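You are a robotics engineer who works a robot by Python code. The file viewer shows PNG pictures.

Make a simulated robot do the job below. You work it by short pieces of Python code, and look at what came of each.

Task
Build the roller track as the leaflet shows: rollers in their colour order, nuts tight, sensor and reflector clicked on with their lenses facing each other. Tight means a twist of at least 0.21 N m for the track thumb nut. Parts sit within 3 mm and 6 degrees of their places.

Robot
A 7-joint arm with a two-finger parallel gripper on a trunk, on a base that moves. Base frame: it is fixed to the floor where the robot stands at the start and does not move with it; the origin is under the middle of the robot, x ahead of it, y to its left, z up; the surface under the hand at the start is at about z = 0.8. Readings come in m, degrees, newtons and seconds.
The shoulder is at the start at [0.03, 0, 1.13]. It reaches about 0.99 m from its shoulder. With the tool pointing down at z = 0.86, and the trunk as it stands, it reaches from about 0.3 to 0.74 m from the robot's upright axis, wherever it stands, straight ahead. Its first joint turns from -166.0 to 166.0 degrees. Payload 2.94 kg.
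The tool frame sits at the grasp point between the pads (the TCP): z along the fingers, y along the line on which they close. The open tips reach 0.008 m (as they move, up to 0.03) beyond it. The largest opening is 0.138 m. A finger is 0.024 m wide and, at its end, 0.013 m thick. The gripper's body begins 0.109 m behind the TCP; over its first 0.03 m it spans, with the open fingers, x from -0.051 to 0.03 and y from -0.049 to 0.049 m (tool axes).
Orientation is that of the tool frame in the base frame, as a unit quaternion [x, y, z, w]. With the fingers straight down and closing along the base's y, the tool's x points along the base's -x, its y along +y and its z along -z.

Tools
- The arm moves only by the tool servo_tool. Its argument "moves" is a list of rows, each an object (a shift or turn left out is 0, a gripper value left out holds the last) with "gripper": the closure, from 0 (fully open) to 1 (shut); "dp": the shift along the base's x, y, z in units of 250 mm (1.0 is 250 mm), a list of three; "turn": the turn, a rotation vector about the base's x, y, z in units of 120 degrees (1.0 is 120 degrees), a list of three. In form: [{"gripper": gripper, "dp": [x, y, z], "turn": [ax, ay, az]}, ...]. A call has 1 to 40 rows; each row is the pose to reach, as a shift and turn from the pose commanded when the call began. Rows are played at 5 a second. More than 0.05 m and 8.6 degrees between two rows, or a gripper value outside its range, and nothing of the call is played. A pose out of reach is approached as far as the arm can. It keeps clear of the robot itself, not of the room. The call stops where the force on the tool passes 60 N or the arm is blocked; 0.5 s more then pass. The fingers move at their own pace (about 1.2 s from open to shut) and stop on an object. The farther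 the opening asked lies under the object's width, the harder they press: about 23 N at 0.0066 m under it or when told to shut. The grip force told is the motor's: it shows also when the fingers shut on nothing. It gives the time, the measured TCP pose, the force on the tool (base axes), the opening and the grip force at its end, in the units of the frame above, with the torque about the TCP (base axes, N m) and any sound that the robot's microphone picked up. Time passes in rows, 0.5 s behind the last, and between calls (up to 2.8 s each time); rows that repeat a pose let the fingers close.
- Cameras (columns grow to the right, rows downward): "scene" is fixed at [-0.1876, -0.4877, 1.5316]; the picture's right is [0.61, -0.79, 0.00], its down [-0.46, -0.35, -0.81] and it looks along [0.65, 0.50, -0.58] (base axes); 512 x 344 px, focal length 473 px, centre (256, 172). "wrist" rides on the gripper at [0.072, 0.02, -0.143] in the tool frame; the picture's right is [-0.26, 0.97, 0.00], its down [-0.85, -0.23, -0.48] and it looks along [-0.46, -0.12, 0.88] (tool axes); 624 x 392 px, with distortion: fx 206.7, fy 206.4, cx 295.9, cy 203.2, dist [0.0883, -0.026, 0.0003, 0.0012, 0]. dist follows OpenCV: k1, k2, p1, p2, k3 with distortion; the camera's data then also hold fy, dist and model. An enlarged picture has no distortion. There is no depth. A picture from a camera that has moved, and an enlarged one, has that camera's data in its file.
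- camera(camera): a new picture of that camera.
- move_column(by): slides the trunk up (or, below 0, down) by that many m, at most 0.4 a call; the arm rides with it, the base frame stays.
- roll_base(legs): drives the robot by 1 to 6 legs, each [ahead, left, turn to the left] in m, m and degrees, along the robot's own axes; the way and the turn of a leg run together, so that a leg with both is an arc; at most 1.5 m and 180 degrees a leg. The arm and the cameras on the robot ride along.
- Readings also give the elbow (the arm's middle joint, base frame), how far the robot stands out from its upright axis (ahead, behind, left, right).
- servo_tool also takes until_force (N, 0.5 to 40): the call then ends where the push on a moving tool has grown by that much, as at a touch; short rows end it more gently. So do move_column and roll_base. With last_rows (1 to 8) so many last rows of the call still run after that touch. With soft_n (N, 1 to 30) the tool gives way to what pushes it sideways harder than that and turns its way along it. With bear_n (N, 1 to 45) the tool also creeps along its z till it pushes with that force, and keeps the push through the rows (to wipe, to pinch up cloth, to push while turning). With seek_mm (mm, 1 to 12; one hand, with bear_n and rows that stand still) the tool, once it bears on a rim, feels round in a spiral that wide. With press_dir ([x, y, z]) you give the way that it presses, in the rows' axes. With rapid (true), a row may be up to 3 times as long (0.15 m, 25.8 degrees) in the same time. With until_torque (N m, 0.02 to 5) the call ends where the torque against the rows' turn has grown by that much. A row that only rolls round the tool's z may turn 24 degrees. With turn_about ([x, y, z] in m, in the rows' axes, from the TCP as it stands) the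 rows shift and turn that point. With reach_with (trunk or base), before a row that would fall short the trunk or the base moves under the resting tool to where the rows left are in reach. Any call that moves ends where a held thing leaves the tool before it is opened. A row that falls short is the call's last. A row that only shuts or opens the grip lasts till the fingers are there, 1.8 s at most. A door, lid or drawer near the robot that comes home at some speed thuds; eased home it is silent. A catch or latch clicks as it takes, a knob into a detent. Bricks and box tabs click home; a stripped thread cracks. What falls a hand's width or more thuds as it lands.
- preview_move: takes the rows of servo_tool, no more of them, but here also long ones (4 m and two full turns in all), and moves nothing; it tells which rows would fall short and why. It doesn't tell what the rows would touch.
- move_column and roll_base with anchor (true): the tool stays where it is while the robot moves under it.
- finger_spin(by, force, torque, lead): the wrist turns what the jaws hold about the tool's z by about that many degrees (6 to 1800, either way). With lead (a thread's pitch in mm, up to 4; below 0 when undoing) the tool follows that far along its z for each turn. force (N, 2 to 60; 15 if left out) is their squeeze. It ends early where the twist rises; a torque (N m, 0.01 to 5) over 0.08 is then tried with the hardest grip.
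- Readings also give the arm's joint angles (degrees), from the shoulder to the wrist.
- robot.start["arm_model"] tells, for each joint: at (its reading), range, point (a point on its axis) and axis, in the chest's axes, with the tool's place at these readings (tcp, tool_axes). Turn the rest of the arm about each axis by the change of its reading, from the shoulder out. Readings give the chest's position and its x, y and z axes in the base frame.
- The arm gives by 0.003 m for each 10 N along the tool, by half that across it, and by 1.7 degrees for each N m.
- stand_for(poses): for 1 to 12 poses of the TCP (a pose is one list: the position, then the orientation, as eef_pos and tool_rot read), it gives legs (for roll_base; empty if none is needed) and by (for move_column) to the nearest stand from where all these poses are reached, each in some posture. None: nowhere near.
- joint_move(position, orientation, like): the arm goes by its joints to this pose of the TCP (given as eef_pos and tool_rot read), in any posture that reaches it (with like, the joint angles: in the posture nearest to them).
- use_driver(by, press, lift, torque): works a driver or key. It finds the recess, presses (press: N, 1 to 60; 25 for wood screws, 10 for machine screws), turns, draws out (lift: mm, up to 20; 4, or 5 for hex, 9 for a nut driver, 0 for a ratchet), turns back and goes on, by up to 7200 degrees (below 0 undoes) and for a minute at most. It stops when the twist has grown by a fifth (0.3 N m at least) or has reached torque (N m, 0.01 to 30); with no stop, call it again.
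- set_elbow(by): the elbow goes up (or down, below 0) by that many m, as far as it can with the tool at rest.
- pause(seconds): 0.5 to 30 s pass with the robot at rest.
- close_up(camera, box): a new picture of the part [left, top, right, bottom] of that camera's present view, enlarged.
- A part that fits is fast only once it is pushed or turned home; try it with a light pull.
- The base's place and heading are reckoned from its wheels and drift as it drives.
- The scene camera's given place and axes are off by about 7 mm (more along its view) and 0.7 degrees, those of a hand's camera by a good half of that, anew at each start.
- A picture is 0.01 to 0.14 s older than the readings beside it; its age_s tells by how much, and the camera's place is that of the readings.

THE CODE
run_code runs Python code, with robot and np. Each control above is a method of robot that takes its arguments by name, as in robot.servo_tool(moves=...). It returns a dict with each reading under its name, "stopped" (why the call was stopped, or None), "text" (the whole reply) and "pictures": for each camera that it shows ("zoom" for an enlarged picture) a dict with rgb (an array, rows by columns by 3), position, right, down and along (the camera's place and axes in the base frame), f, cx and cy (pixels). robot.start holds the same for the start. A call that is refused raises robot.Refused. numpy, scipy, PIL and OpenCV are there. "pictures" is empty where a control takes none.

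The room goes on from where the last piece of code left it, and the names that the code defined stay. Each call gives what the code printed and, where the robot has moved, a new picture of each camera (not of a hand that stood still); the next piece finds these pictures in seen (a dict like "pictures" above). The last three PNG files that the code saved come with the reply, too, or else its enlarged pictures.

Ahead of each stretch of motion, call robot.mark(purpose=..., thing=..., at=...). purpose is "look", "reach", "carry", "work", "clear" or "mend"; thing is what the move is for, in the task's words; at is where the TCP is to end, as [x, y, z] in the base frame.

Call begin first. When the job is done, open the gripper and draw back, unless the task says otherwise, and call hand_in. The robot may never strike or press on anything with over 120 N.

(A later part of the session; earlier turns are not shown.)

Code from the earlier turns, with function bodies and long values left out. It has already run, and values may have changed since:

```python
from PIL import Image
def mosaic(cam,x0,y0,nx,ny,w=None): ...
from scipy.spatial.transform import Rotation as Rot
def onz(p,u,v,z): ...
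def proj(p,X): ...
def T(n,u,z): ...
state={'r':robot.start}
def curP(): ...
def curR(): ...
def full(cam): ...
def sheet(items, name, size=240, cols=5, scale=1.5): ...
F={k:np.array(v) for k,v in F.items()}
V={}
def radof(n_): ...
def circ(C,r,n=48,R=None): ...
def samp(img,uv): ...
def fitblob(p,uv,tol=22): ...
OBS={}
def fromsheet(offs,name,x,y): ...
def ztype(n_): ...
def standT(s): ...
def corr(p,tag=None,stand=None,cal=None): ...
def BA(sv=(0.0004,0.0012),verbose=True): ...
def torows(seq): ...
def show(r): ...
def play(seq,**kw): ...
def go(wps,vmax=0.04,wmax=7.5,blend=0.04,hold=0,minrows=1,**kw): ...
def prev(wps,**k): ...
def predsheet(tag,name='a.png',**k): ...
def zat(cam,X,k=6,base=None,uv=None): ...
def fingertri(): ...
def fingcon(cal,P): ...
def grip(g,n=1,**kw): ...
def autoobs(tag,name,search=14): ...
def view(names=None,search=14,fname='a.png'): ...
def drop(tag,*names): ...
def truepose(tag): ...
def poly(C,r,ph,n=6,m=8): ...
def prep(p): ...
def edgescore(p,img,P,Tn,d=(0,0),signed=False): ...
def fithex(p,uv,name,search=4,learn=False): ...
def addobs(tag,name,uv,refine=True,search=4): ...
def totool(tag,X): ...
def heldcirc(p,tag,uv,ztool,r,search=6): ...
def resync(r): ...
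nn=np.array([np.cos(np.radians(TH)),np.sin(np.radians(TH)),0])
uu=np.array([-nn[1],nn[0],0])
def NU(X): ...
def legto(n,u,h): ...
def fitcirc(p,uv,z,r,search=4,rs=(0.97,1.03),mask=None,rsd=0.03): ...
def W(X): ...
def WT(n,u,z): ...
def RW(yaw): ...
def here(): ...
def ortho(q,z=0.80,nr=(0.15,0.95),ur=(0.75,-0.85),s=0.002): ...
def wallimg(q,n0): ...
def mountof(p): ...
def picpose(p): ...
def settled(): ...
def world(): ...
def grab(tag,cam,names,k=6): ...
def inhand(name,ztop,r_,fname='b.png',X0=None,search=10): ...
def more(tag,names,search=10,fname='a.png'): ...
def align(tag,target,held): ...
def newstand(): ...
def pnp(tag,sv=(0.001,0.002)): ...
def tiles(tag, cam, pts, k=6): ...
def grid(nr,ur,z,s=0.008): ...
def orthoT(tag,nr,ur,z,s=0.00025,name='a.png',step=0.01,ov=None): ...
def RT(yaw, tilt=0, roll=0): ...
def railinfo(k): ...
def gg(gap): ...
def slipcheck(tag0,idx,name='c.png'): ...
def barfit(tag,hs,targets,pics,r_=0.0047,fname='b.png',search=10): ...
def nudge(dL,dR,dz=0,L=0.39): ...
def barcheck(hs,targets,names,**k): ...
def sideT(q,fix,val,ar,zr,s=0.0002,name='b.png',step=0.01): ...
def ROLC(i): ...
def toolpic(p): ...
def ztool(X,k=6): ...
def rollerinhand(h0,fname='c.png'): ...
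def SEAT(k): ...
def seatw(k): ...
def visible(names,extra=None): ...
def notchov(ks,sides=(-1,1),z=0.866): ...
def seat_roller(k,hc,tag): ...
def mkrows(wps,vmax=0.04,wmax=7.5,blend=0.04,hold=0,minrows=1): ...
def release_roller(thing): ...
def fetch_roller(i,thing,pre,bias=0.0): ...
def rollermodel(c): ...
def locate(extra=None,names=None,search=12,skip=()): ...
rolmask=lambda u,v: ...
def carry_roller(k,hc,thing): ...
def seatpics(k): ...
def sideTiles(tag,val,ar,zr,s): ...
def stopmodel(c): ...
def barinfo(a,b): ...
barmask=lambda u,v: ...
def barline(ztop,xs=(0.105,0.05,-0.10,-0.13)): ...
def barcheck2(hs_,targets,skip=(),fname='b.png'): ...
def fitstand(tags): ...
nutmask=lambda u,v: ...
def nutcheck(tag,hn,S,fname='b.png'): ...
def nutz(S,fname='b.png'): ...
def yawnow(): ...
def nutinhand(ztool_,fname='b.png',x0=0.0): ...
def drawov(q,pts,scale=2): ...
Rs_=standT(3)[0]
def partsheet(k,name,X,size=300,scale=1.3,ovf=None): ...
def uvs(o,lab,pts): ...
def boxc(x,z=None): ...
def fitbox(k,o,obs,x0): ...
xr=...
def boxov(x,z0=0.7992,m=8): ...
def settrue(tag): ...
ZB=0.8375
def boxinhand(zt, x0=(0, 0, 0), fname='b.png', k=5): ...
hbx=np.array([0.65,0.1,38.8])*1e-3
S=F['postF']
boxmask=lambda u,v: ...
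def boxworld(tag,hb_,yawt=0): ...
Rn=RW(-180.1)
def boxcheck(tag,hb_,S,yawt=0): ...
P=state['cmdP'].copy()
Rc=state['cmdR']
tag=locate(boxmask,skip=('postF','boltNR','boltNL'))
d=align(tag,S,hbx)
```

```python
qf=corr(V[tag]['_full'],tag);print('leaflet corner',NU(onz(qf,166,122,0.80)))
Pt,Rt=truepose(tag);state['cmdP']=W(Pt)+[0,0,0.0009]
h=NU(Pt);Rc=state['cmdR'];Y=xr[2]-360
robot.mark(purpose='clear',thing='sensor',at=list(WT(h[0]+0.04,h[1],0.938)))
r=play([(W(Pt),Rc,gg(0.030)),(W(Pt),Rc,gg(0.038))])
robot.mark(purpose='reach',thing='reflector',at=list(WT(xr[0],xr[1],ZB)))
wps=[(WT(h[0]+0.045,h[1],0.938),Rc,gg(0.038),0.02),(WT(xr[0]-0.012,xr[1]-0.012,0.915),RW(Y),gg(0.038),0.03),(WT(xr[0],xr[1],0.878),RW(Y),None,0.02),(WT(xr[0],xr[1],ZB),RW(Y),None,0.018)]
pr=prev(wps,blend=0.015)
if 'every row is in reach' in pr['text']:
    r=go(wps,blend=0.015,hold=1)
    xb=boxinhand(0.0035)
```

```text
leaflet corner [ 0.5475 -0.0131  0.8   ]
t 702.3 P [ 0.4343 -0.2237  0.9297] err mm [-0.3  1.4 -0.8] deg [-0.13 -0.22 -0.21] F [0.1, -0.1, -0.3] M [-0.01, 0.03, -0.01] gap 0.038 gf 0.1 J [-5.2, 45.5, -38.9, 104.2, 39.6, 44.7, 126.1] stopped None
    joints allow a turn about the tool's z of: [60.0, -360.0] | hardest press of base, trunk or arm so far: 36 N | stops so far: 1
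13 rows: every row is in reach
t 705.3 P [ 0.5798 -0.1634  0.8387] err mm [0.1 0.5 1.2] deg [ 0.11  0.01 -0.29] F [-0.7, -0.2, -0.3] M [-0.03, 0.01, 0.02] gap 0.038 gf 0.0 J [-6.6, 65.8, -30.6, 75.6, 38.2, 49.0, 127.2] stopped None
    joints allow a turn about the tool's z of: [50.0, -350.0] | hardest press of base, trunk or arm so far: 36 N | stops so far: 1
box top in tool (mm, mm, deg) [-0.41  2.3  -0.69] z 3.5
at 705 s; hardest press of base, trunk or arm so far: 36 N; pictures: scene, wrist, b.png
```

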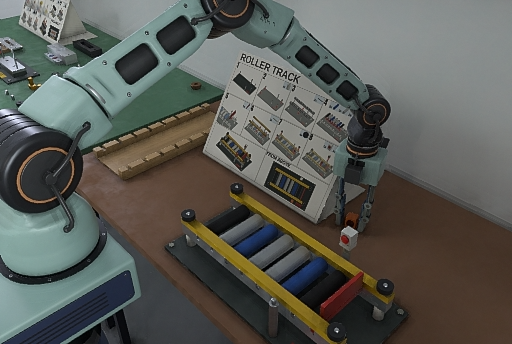

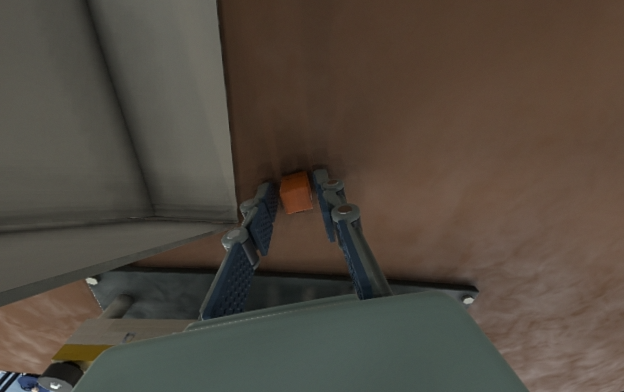

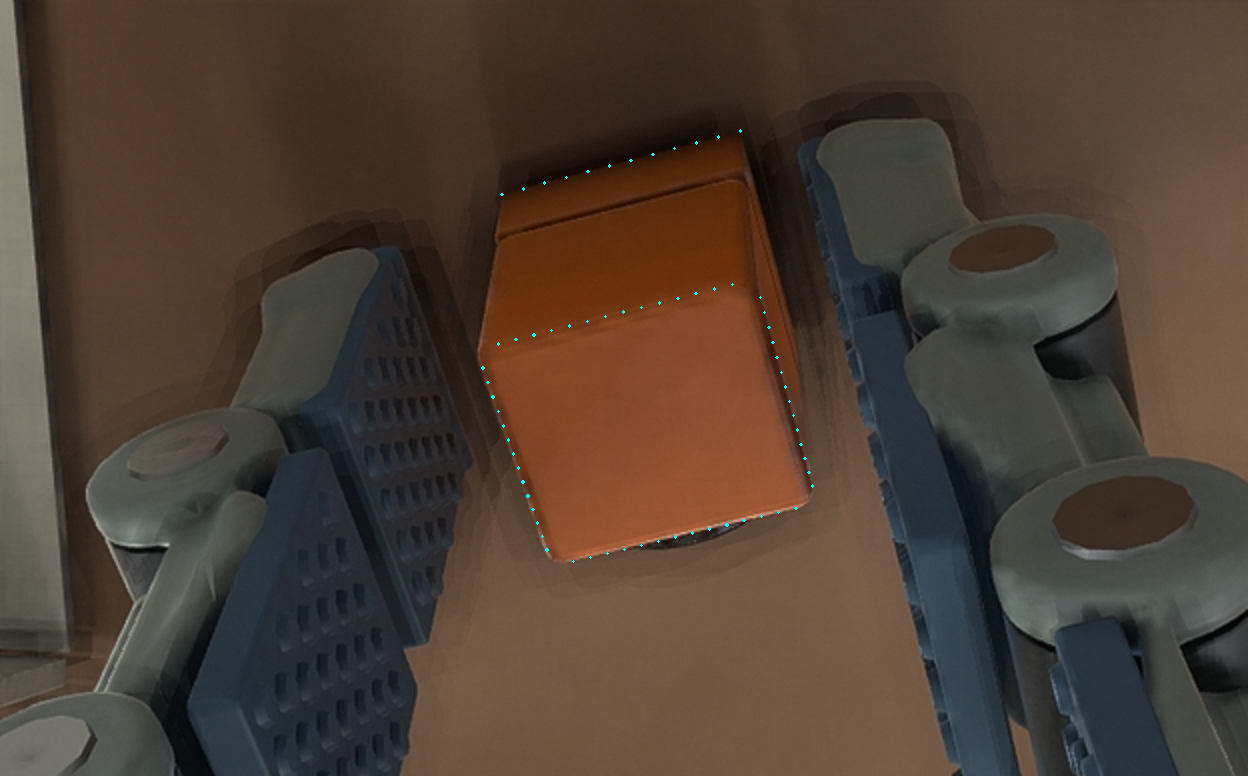

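```python
Rc=state['cmdR'];P=state['cmdP']+Rc.apply([-0.0003,0.002,0]);R1=Rc*Rot.from_euler('z',-0.4,degrees=True)
r=play([(P,R1,gg(0.034)),(P,R1,gg(0.029)),(P,R1,1.0)])
tag=locate(None,names=['boltFR','boltFL'])
X=totool(tag,T(xr[0],xr[1],0.8342));print(X*1e3)
xb=boxinhand(X[2])
```

```text
t 706.4 P [ 0.5785 -0.1654  0.8365] err mm [-1.3  0.5 -1. ] deg [ 0.22  0.14 -0.23] F [0.3, 0.6, 0.0] M [0.01, 0.04, 0.0] gap 0.0237 gf 23.2 J [-6.4, 65.8, -30.5, 75.5, 38.0, 49.0, 126.6] stopped None
    mean force: [-0.13, 0.12, 0.12] | joints allow a turn about the tool's z of: [50.0, -350.0] | hardest press of base, trunk or arm so far: 36 N | stops so far: 1
w69 ['boltFL 6.00']
pnp {'boltFL': 0.0}
[1.2126 0.3498 3.5871]
box top in tool (mm, mm, deg) [ 0.04 -0.03  0.93] z 3.6
at 706 s; hardest press of base, trunk or arm so far: 36 N; pictures: scene, wrist, a.png, b.png
```

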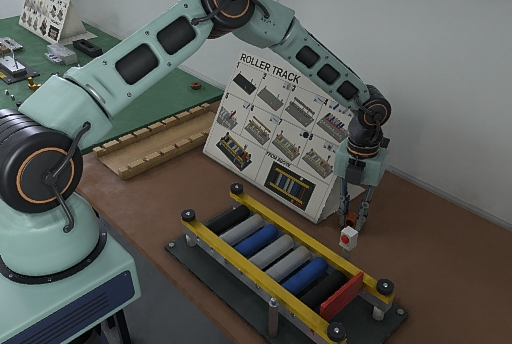

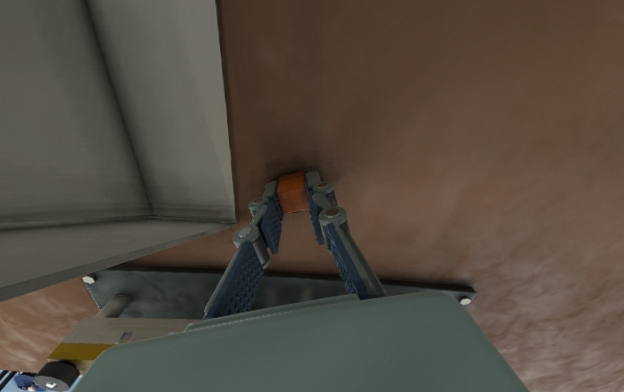

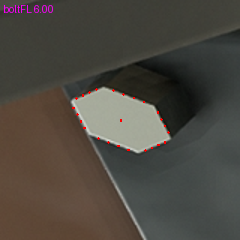

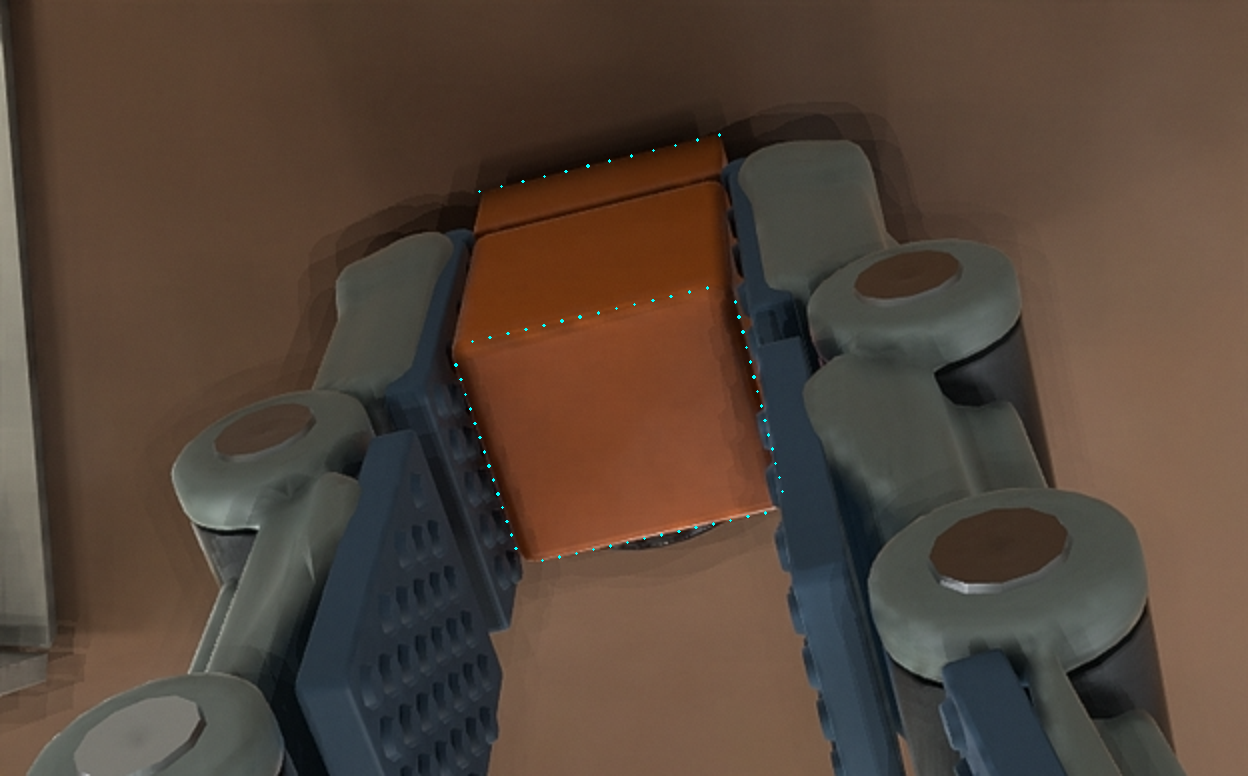

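```python
hbx=np.array([0.05,0.05,38.6])*1e-3
S=F['postN'];Y2=0.3;h=here();y0=yawnow();print(y0)
a=NU(S-(Rs_*RW(Y2)).apply(hbx)*[1,1,0])
zh=0.9013+0.005+hbx[2]
robot.mark(purpose='carry',thing='reflector',at=list(WT(a[0],a[1],0.8913+hbx[2])))
wps=[(WT(h[0]-0.004,h[1]-0.008,0.885),RW(y0),None,0.022),(WT(0.535,-0.095,0.985),RW(-142),None),(WT(a[0]+0.02,a[1]+0.003,0.985),RW(Y2-6),None),(WT(a[0],a[1],0.967),RW(Y2),None,0.02),(WT(a[0],a[1],zh),RW(Y2),None,0.012)]
pr=prev(wps,blend=0.025)
assert 'every row is in reach' in pr['text']
r=go(wps,blend=0.025,hold=1)
tag=locate(boxmask,skip=('postF','postN'))
d=align(tag,S,hbx);boxcheck(tag,hbx,S)
```

```text
-160.46689576445522
29 rows: every row is in reach
t 712.6 P [ 0.236  -0.196   0.9434] err mm [-1.4 -0.7 -1.5] deg [-0.21  0.25 -0.27] F [-0.2, 0.1, 0.4] M [0.01, 0.01, 0.0] gap 0.0237 gf 22.9 J [33.7, 19.9, -5.5, 137.7, 4.1, 22.6, -42.2] stopped None
    joints allow a turn about the tool's z of: [270.0, -200.0] | hardest press of base, trunk or arm so far: 36 N | stops so far: 1
w70 ['studFL 2.97', 'studNR 2.96', 'boltFL 6.00', 'boltNL 6.00', 'boltNR 6.00']
pnp {'studFL': 1.3, 'studNR': 0.5, 'boltFL': 25.4, 'boltNL': 0.2, 'boltNR': 0.6}
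drop boltFL
pnp {'studFL': 0.1, 'studNR': 0.3, 'boltNL': 0.1, 'boltNR': 0.4}
target - held (mm, n u z) [ 2.0981  0.248  -3.9455] view corr [-0.2501  0.0983  0.2133] [-0.0114 -0.0283  0.0439] settled-cmd [-1.7805  0.0695 -1.3575]
box [ 0.2619 -0.1565  0.1684  0.022   0.024   0.9402] bottom z 0.9052
at 713 s; hardest press of base, trunk or arm so far: 36 N; pictures: scene, wrist, a.png, b.png, c.png
```

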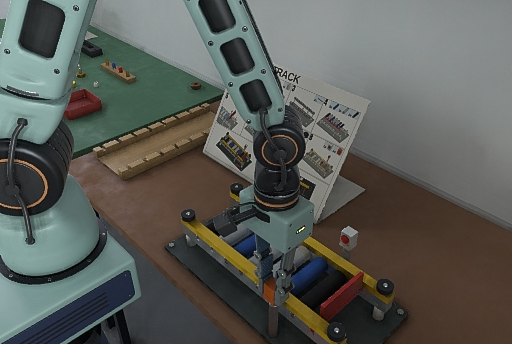

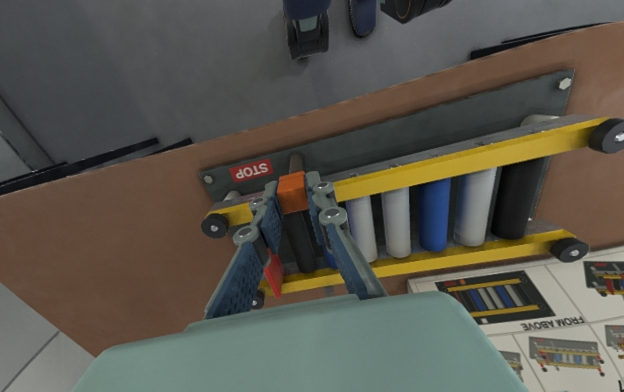

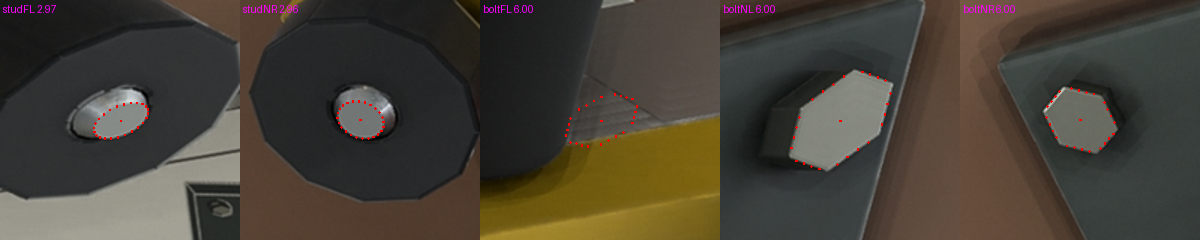

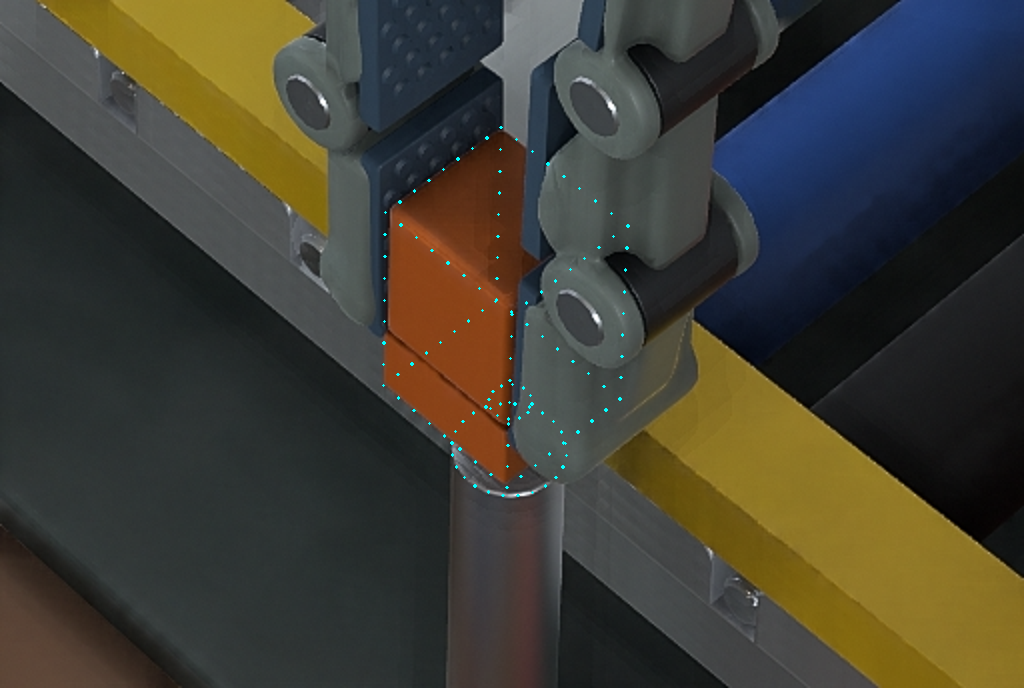

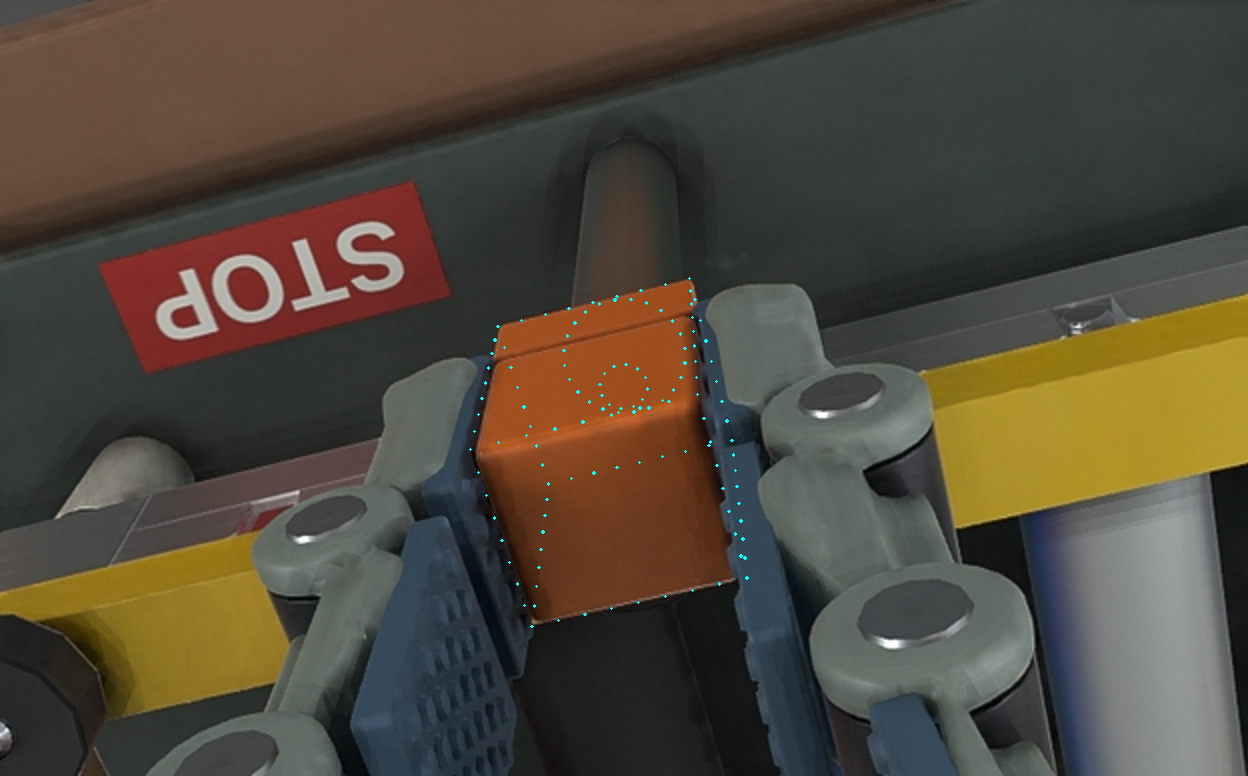

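```python
P=state['cmdP']+[d[0]*0.95,d[1]*0.95,0]
r=go([(P+[0,0,-0.001],None,None,0.002),(P+[0,0,d[2]-0.0125],None,None,0.003)],blend=0.001,until_force=5)
tag=locate(boxmask,skip=('postF','postN','boltFL'))
d=align(tag,S,hbx);boxcheck(tag,hbx,S)
```

```text
t 715.1 P [ 0.2391 -0.1958  0.9299] err mm [0. 0. 0.] deg [-0.33  0.14 -0.39] F [0.0, 0.3, -3.2] M [-0.05, -0.05, 0.0] gap 0.0237 gf 23.0 J [33.9, 22.5, -4.9, 137.6, 4.6, 19.9, -42.4] stopped stopped in row 9: the force on the tool changed by as much as was asked; the commanded pose now lies on the row's line, as far along as the tool got
    joints allow a turn about the tool's z of: [270.0, -200.0] | heard: snap | hardest press of base, trunk or arm so far: 36 N | stops so far: 1 | stopped in row 9: the force on the tool changed by as much as was asked; the commanded pose now lies on the row's line, as far along as the tool got
w71 ['studFL 2.96', 'studNR 2.97', 'boltNL 6.00', 'boltNR 6.00']
pnp {'studFL': 0.2, 'studNR': 0.3, 'boltNL': 0.1, 'boltNR': 0.2}
target - held (mm, n u z) [-0.3424 -0.1361 10.2105] view corr [-0.3353  0.8059 -0.0618] [ 0.0494 -0.0856  0.0539] settled-cmd [-1.1695 -0.1675 -0.2727]
box [ 0.2644 -0.1561  0.114   0.022   0.024   0.926 ] bottom z 0.891
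at 715 s; hardest press of base, trunk or arm so far: 36 N; pictures: scene, wrist, a.png, b.png, c.png
```

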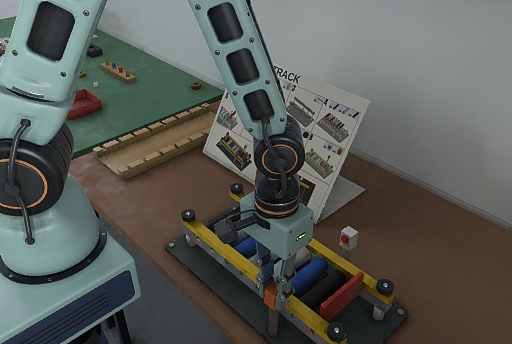

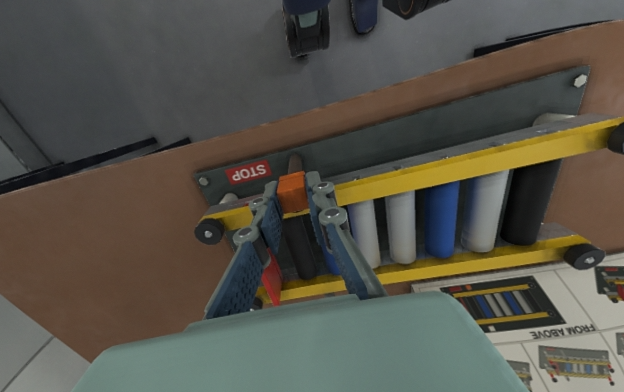

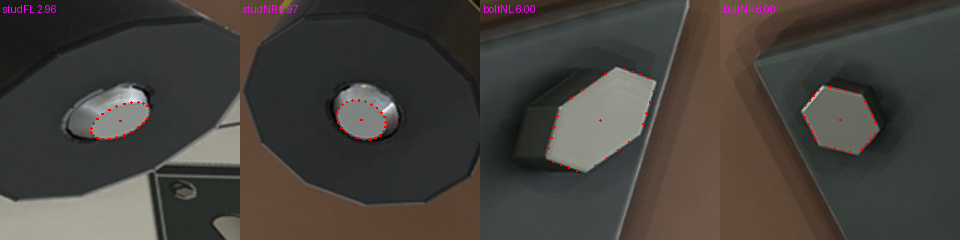

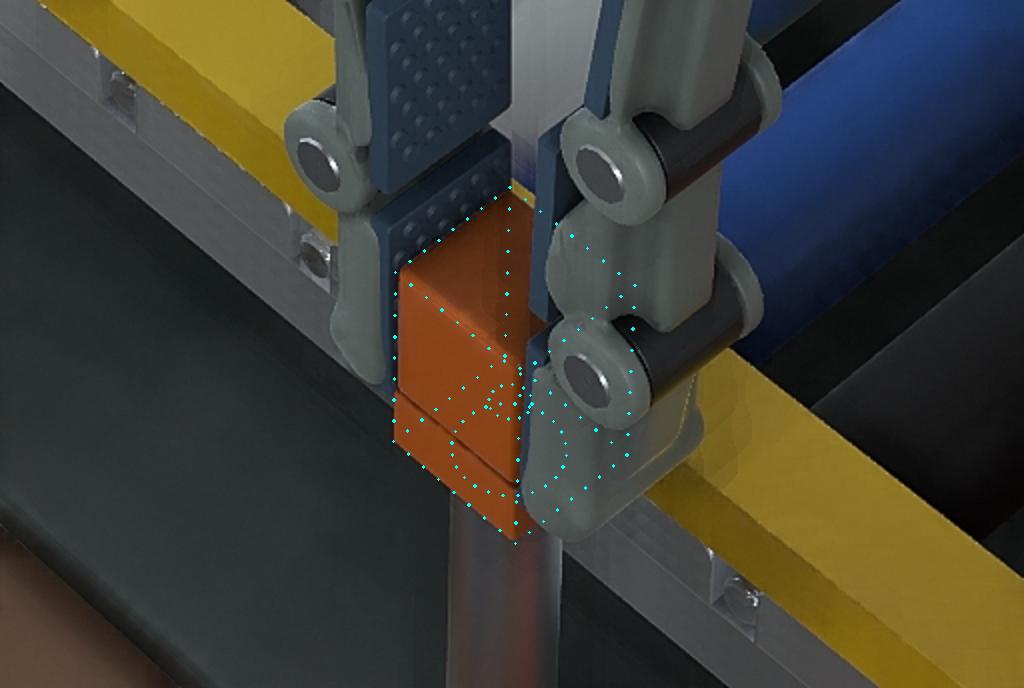

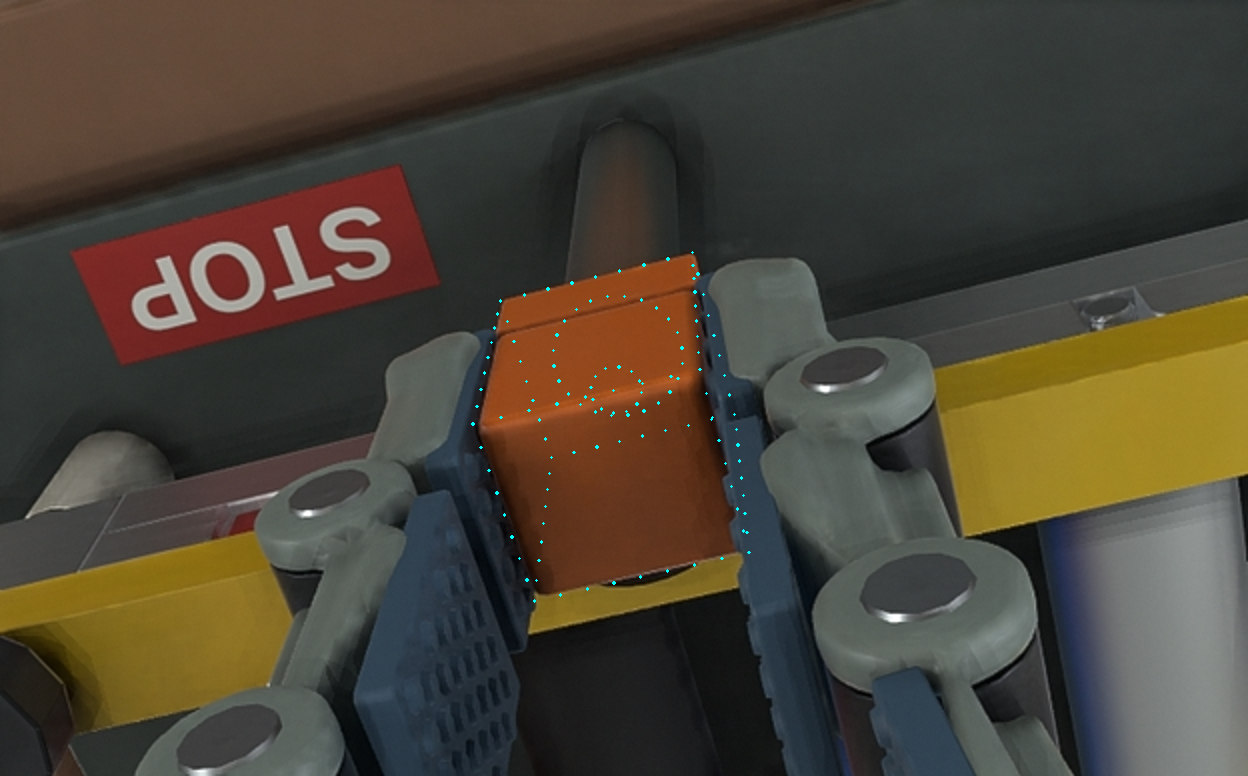

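```python
robot.mark(purpose='work',thing='reflector',at=list(curP()))
r=robot.pause(seconds=0.6);state['r']=r;mf=r['mean force'];print(mf,r['eef_pos'])
if mf[2]<-1.8:
    Pt,Rt=truepose(tag);h=NU(Pt);state['cmdP']=W(Pt)+[0,0,0.001];Rc=state['cmdR']
    end=WT(0.36,-0.10,1.08)
    robot.mark(purpose='clear',thing='reflector',at=list(end))
    seq=[(W(Pt),Rc,gg(0.031)),(W(Pt),Rc,gg(0.042))]
    r=play(seq)
    wps=[(WT(h[0],h[1],0.99),Rc,gg(0.05),0.025),(end,RW(10),0.0,0.03)]
    pr=prev(wps,blend=0.025)
    r=go(wps,blend=0.025,hold=2)
    tag=locate(None,skip=('postF','postN'))
```

```text
[1.61, 0.33, -3.75] [0.239, -0.1958, 0.93]
t 716.4 P [ 0.2355 -0.1956  0.9294] err mm [-2.3 -0.6 -0.2] deg [-0.23  0.02 -0.27] F [0.7, 0.2, -0.3] M [0.0, 0.01, 0.02] gap 0.0416 gf 0.2 J [34.3, 22.4, -4.7, 137.8, 4.7, 19.7, -42.7] stopped None
    joints allow a turn about the tool's z of: [270.0, -200.0] | hardest press of base, trunk or arm so far: 36 N | stops so far: 1
10 rows: every row is in reach
t 719.0 P [ 0.342  -0.1534  1.0793] err mm [ 1.2  1.  -0.7] deg [-0.11 -0.    0.01] F [0.7, 0.3, -0.3] M [0.0, 0.01, -0.01] gap 0.1377 gf 0.1 J [22.1, 8.4, -0.4, 121.6, -0.1, 50.0, -32.2] stopped None
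    mean force: [0.45, 0.32, -0.02] | joints allow a turn about the tool's z of: [210.0, -140.0] | hardest press of base, trunk or arm so far: 36 N | stops so far: 1
w72 ['studFL 2.93', 'studNL 2.97', 'studFR 2.96', 'studNR 2.97', 'boltFL 6.00', 'boltNL 6.00', 'boltFR 6.00', 'boltNR 6.00']
pnp {'studFL': 1.1, 'studNL': 0.3, 'studFR': 1.1, 'studNR': 0.6, 'boltFL': 8.4, 'boltNL': 0.4, 'boltFR': 9.5, 'boltNR': 0.4}
drop boltFR
pnp {'studFL': 0.7, 'studNL': 0.2, 'studFR': 0.5, 'studNR': 0.3, 'boltFL': 8.7, 'boltNL': 0.2, 'boltNR': 0.7}
drop boltFL
pnp {'studFL': 0.2, 'studNL': 0.3, 'studFR': 0.2, 'studNR': 0.2, 'boltNL': 0.2, 'boltNR': 0.4}
at 719 s; hardest press of base, trunk or arm so far: 36 N; pictures: scene, wrist, a.png
```

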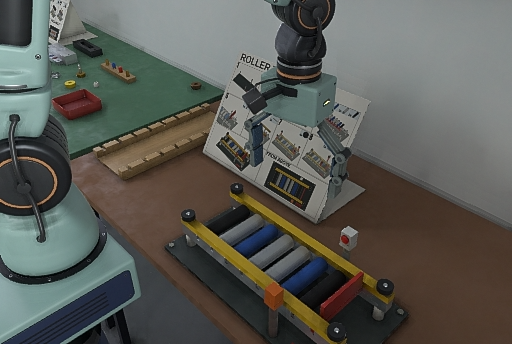

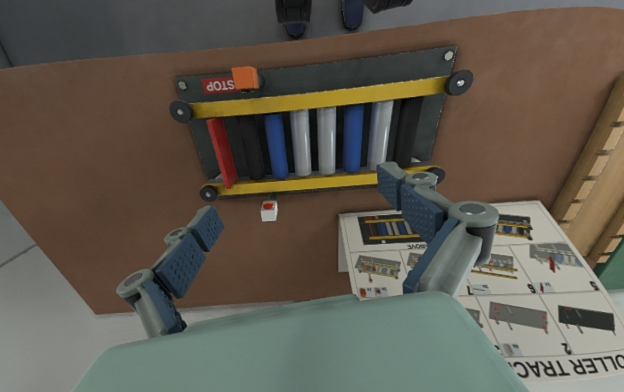

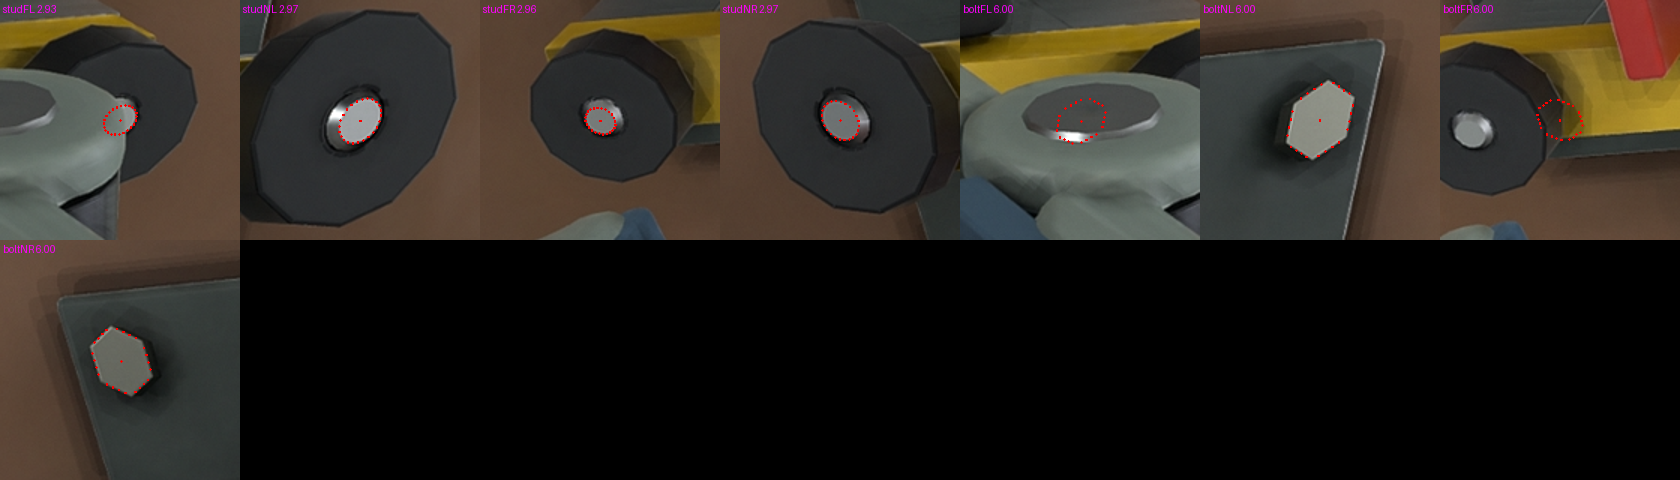

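```python
pts=[T(n_,u_,z) for n_ in np.arange(0.23,0.50,0.01) for u_ in np.arange(-0.30,0.165,0.01) for z in (0.88,)]
tiles(tag,'wrist',pts,k=4)
sF=NU(F['postF']);sN=NU(F['postN'])
bF=np.array([sF[0],sF[1],180,0.022,0.024,0.9263]);bN=np.array([sN[0],sN[1],0,0.022,0.024,0.9263])
orthoT(tag,(0.22,0.52),(-0.31,0.17),0.868,s=0.00033,name='a.png',step=0.02)
it=[]
for lab,b_ in (('sensor',bF),('reflector',bN)):
    C=T(b_[0],b_[1],0.909)
    it.append((lab+' wrist',corr(zat('wrist',C,6),tag),C,boxov(b_,0.8913,5)))
    it.append((lab+' scene',corr(zat('scene',C,6)),C,boxov(b_,0.8913,5)))
for nm in ('studNL','studFL','studFR','studNR'):
    it.append((nm,corr(zat('scene',F[nm],6)),F[nm]-[0,0,0.012],None))
sheet(it,'b.png',size=220,cols=4,scale=1.75)
im=mosaic('scene',150,120,3,3,w=90); Image.fromarray(im).save('c.png')
for nm in ('studNL','studFL','studFR','studNR'): print(nm,end=' ');nutz(F[nm],fname='/tmp/x.jpg')
```

```text
studNL nut top z 0.8937 phase 27
studFL nut top z 0.8937 phase 24
studFR nut top z 0.8937 phase 21
studNR nut top z 0.8945 phase 21
at 719 s; hardest press of base, trunk or arm so far: 36 N; pictures: a.png, b.png, c.png
```

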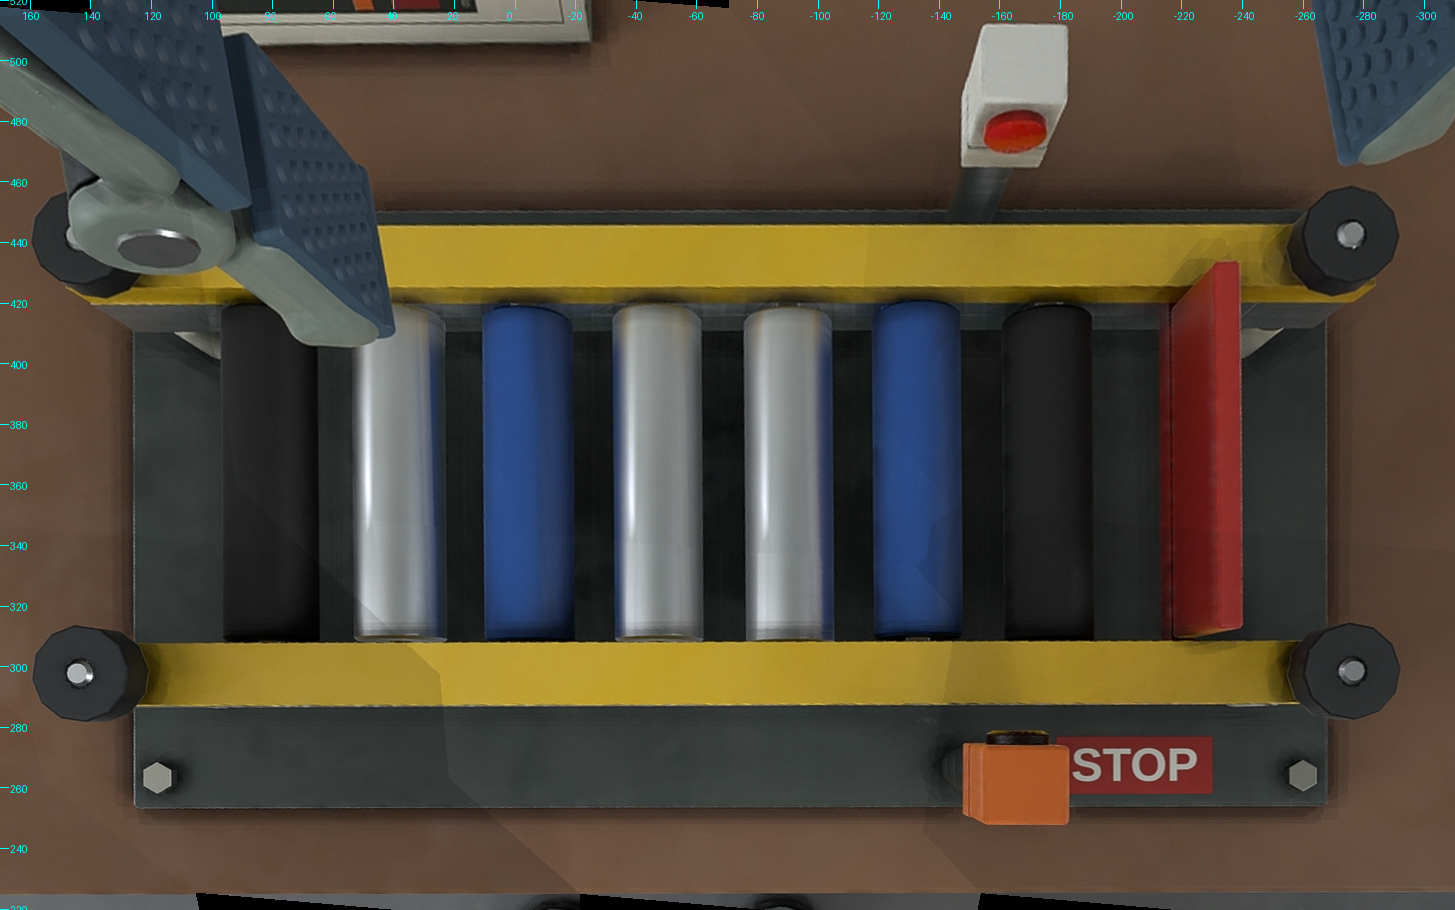

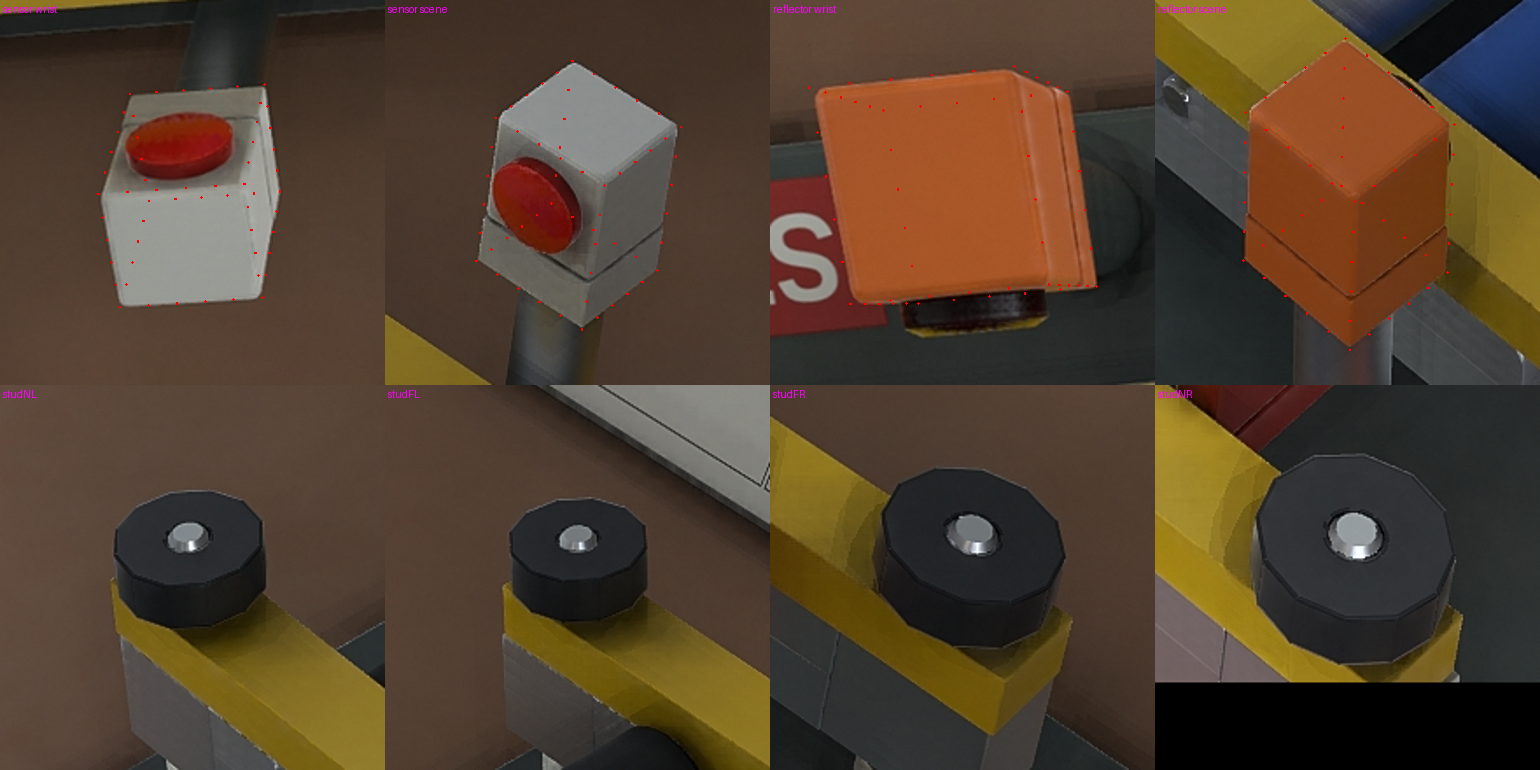

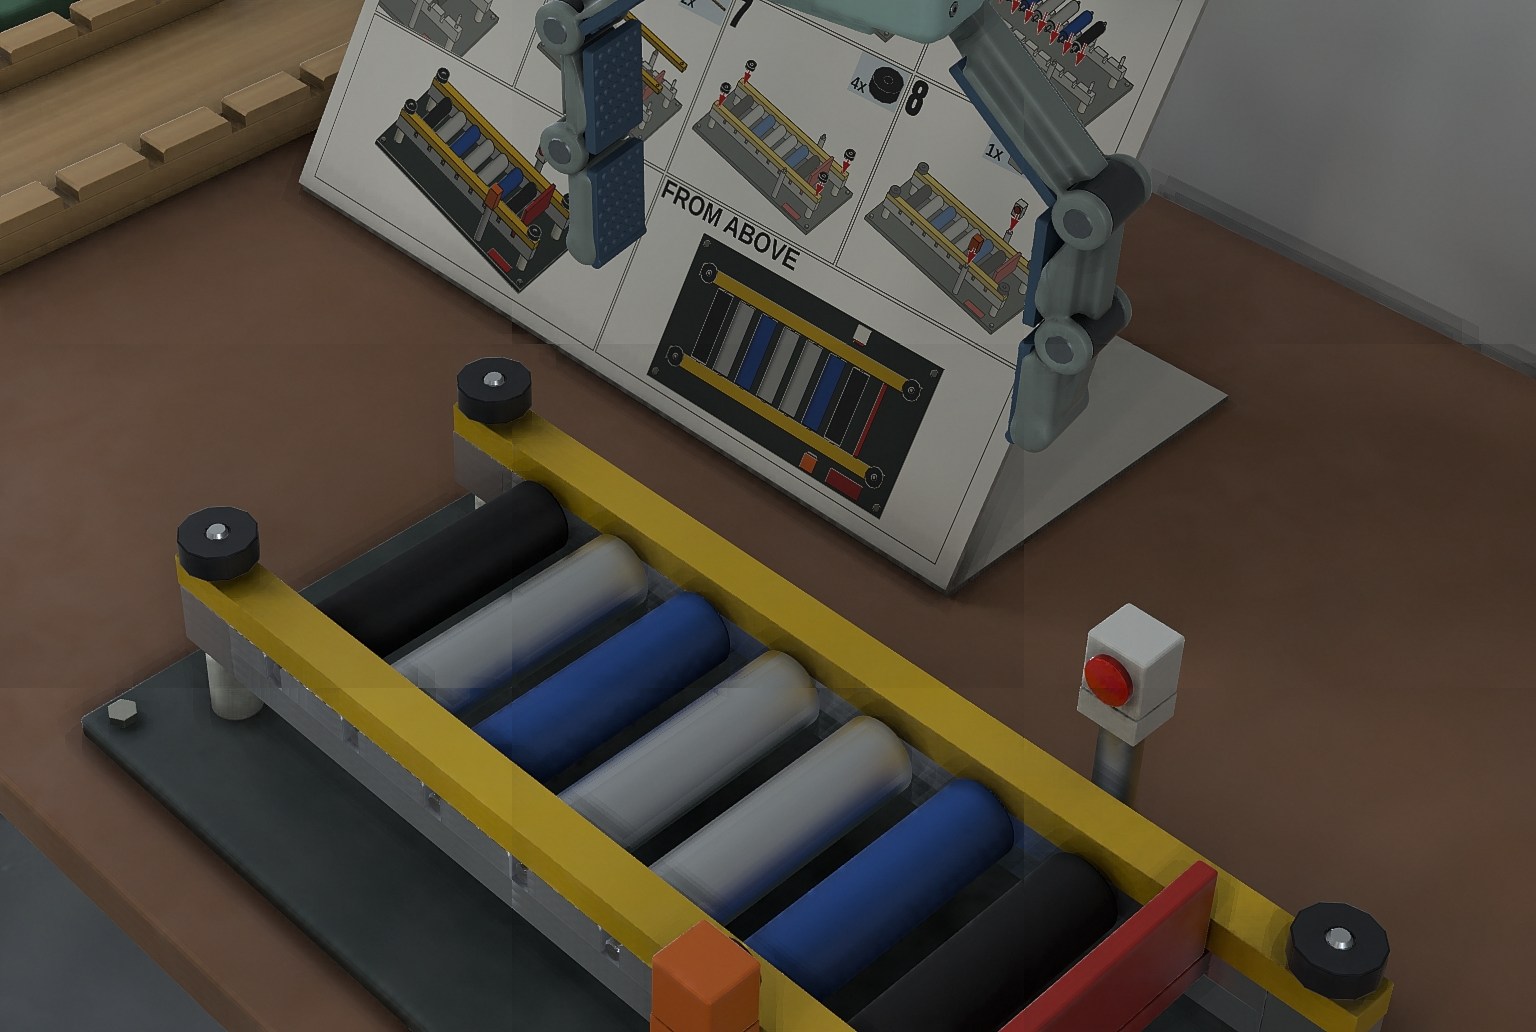

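```python
it=[]
for nm in ('studNL','studFL','studFR','studNR'):
    out=[]
    for t in ('w65','w66','w67','w70','w71','w72'):
        if nm not in V[t] or (t,nm) not in OBS or (t=='w72' and nm=='studFL'): continue
        q=corr(V[t][nm],t);img=prep(q);S_=F[nm];dv=proj(q,S_)[0];dd=OBS[(t,nm)]-dv   # anchor on the stud's tip in this very picture
        b=max((edgescore(q,img,*poly(np.array([S_[0],S_[1],z]),0.0149,np.radians(a),12,4),d=dd),z,a) for z in np.arange(0.8925,0.8962,0.0001) for a in range(0,30,2))
        out.append((t,round(b[1],4)))
        if t in('w66','w72'): it.append((nm+t,q,S_,poly(np.array([S_[0],S_[1],b[1]]),0.0149,np.radians(b[2]),12,2)[0]))
    print(nm,out)
sheet(it,'a.png',size=200,cols=4,scale=1.8)
```

```text
studNL [('w66', np.float64(0.8938)), ('w72', np.float64(0.8938))]
studFL [('w66', np.float64(0.8942)), ('w67', np.float64(0.8941)), ('w70', np.float64(0.8937)), ('w71', np.float64(0.8938))]
studFR [('w65', np.float64(0.894)), ('w66', np.float64(0.8939)), ('w67', np.float64(0.8939)), ('w72', np.float64(0.894))]
studNR [('w65', np.float64(0.8938)), ('w66', np.float64(0.8939)), ('w67', np.float64(0.8938)), ('w70', np.float64(0.8937)), ('w71', np.float64(0.8936)), ('w72', np.float64(0.8942))]
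at 719 s; hardest press of base, trunk or arm so far: 36 N; pictures: a.png
```

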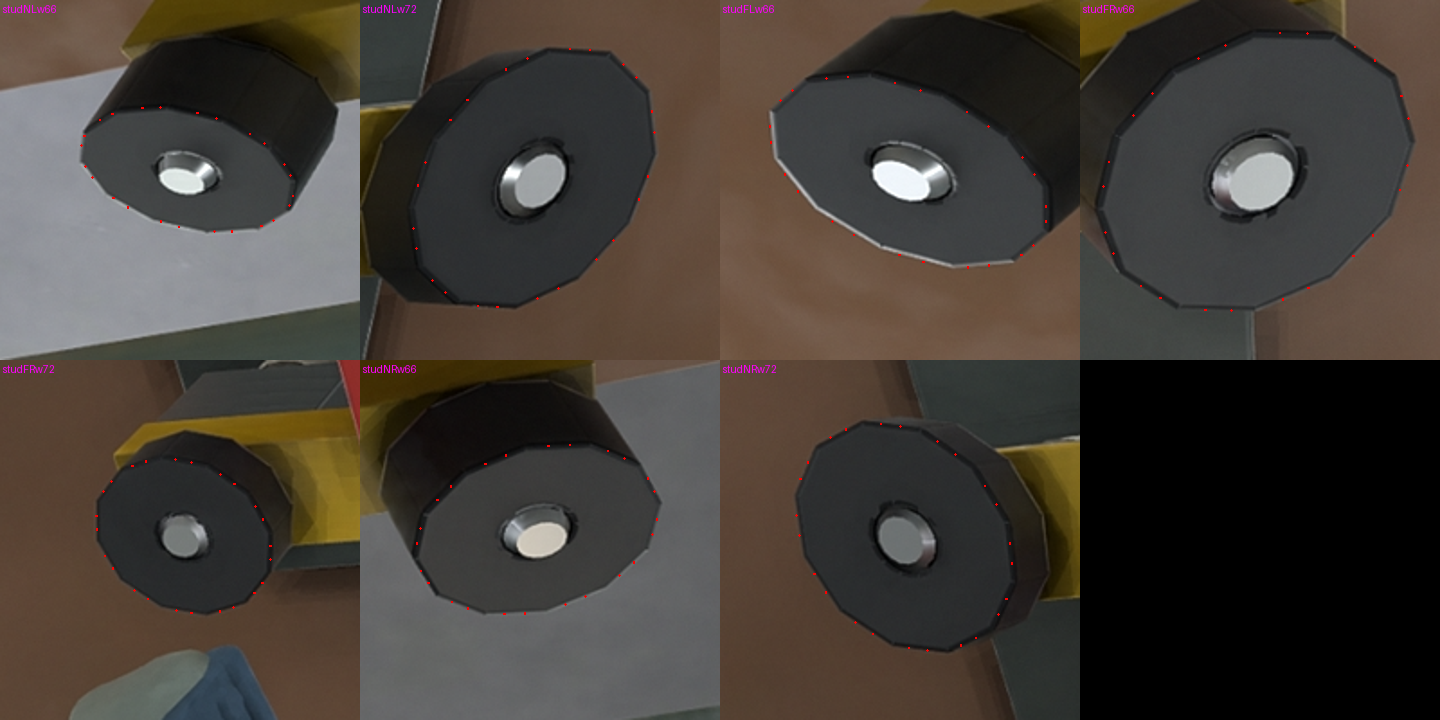

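Request:
hand_in()

```text
Handed in.
```

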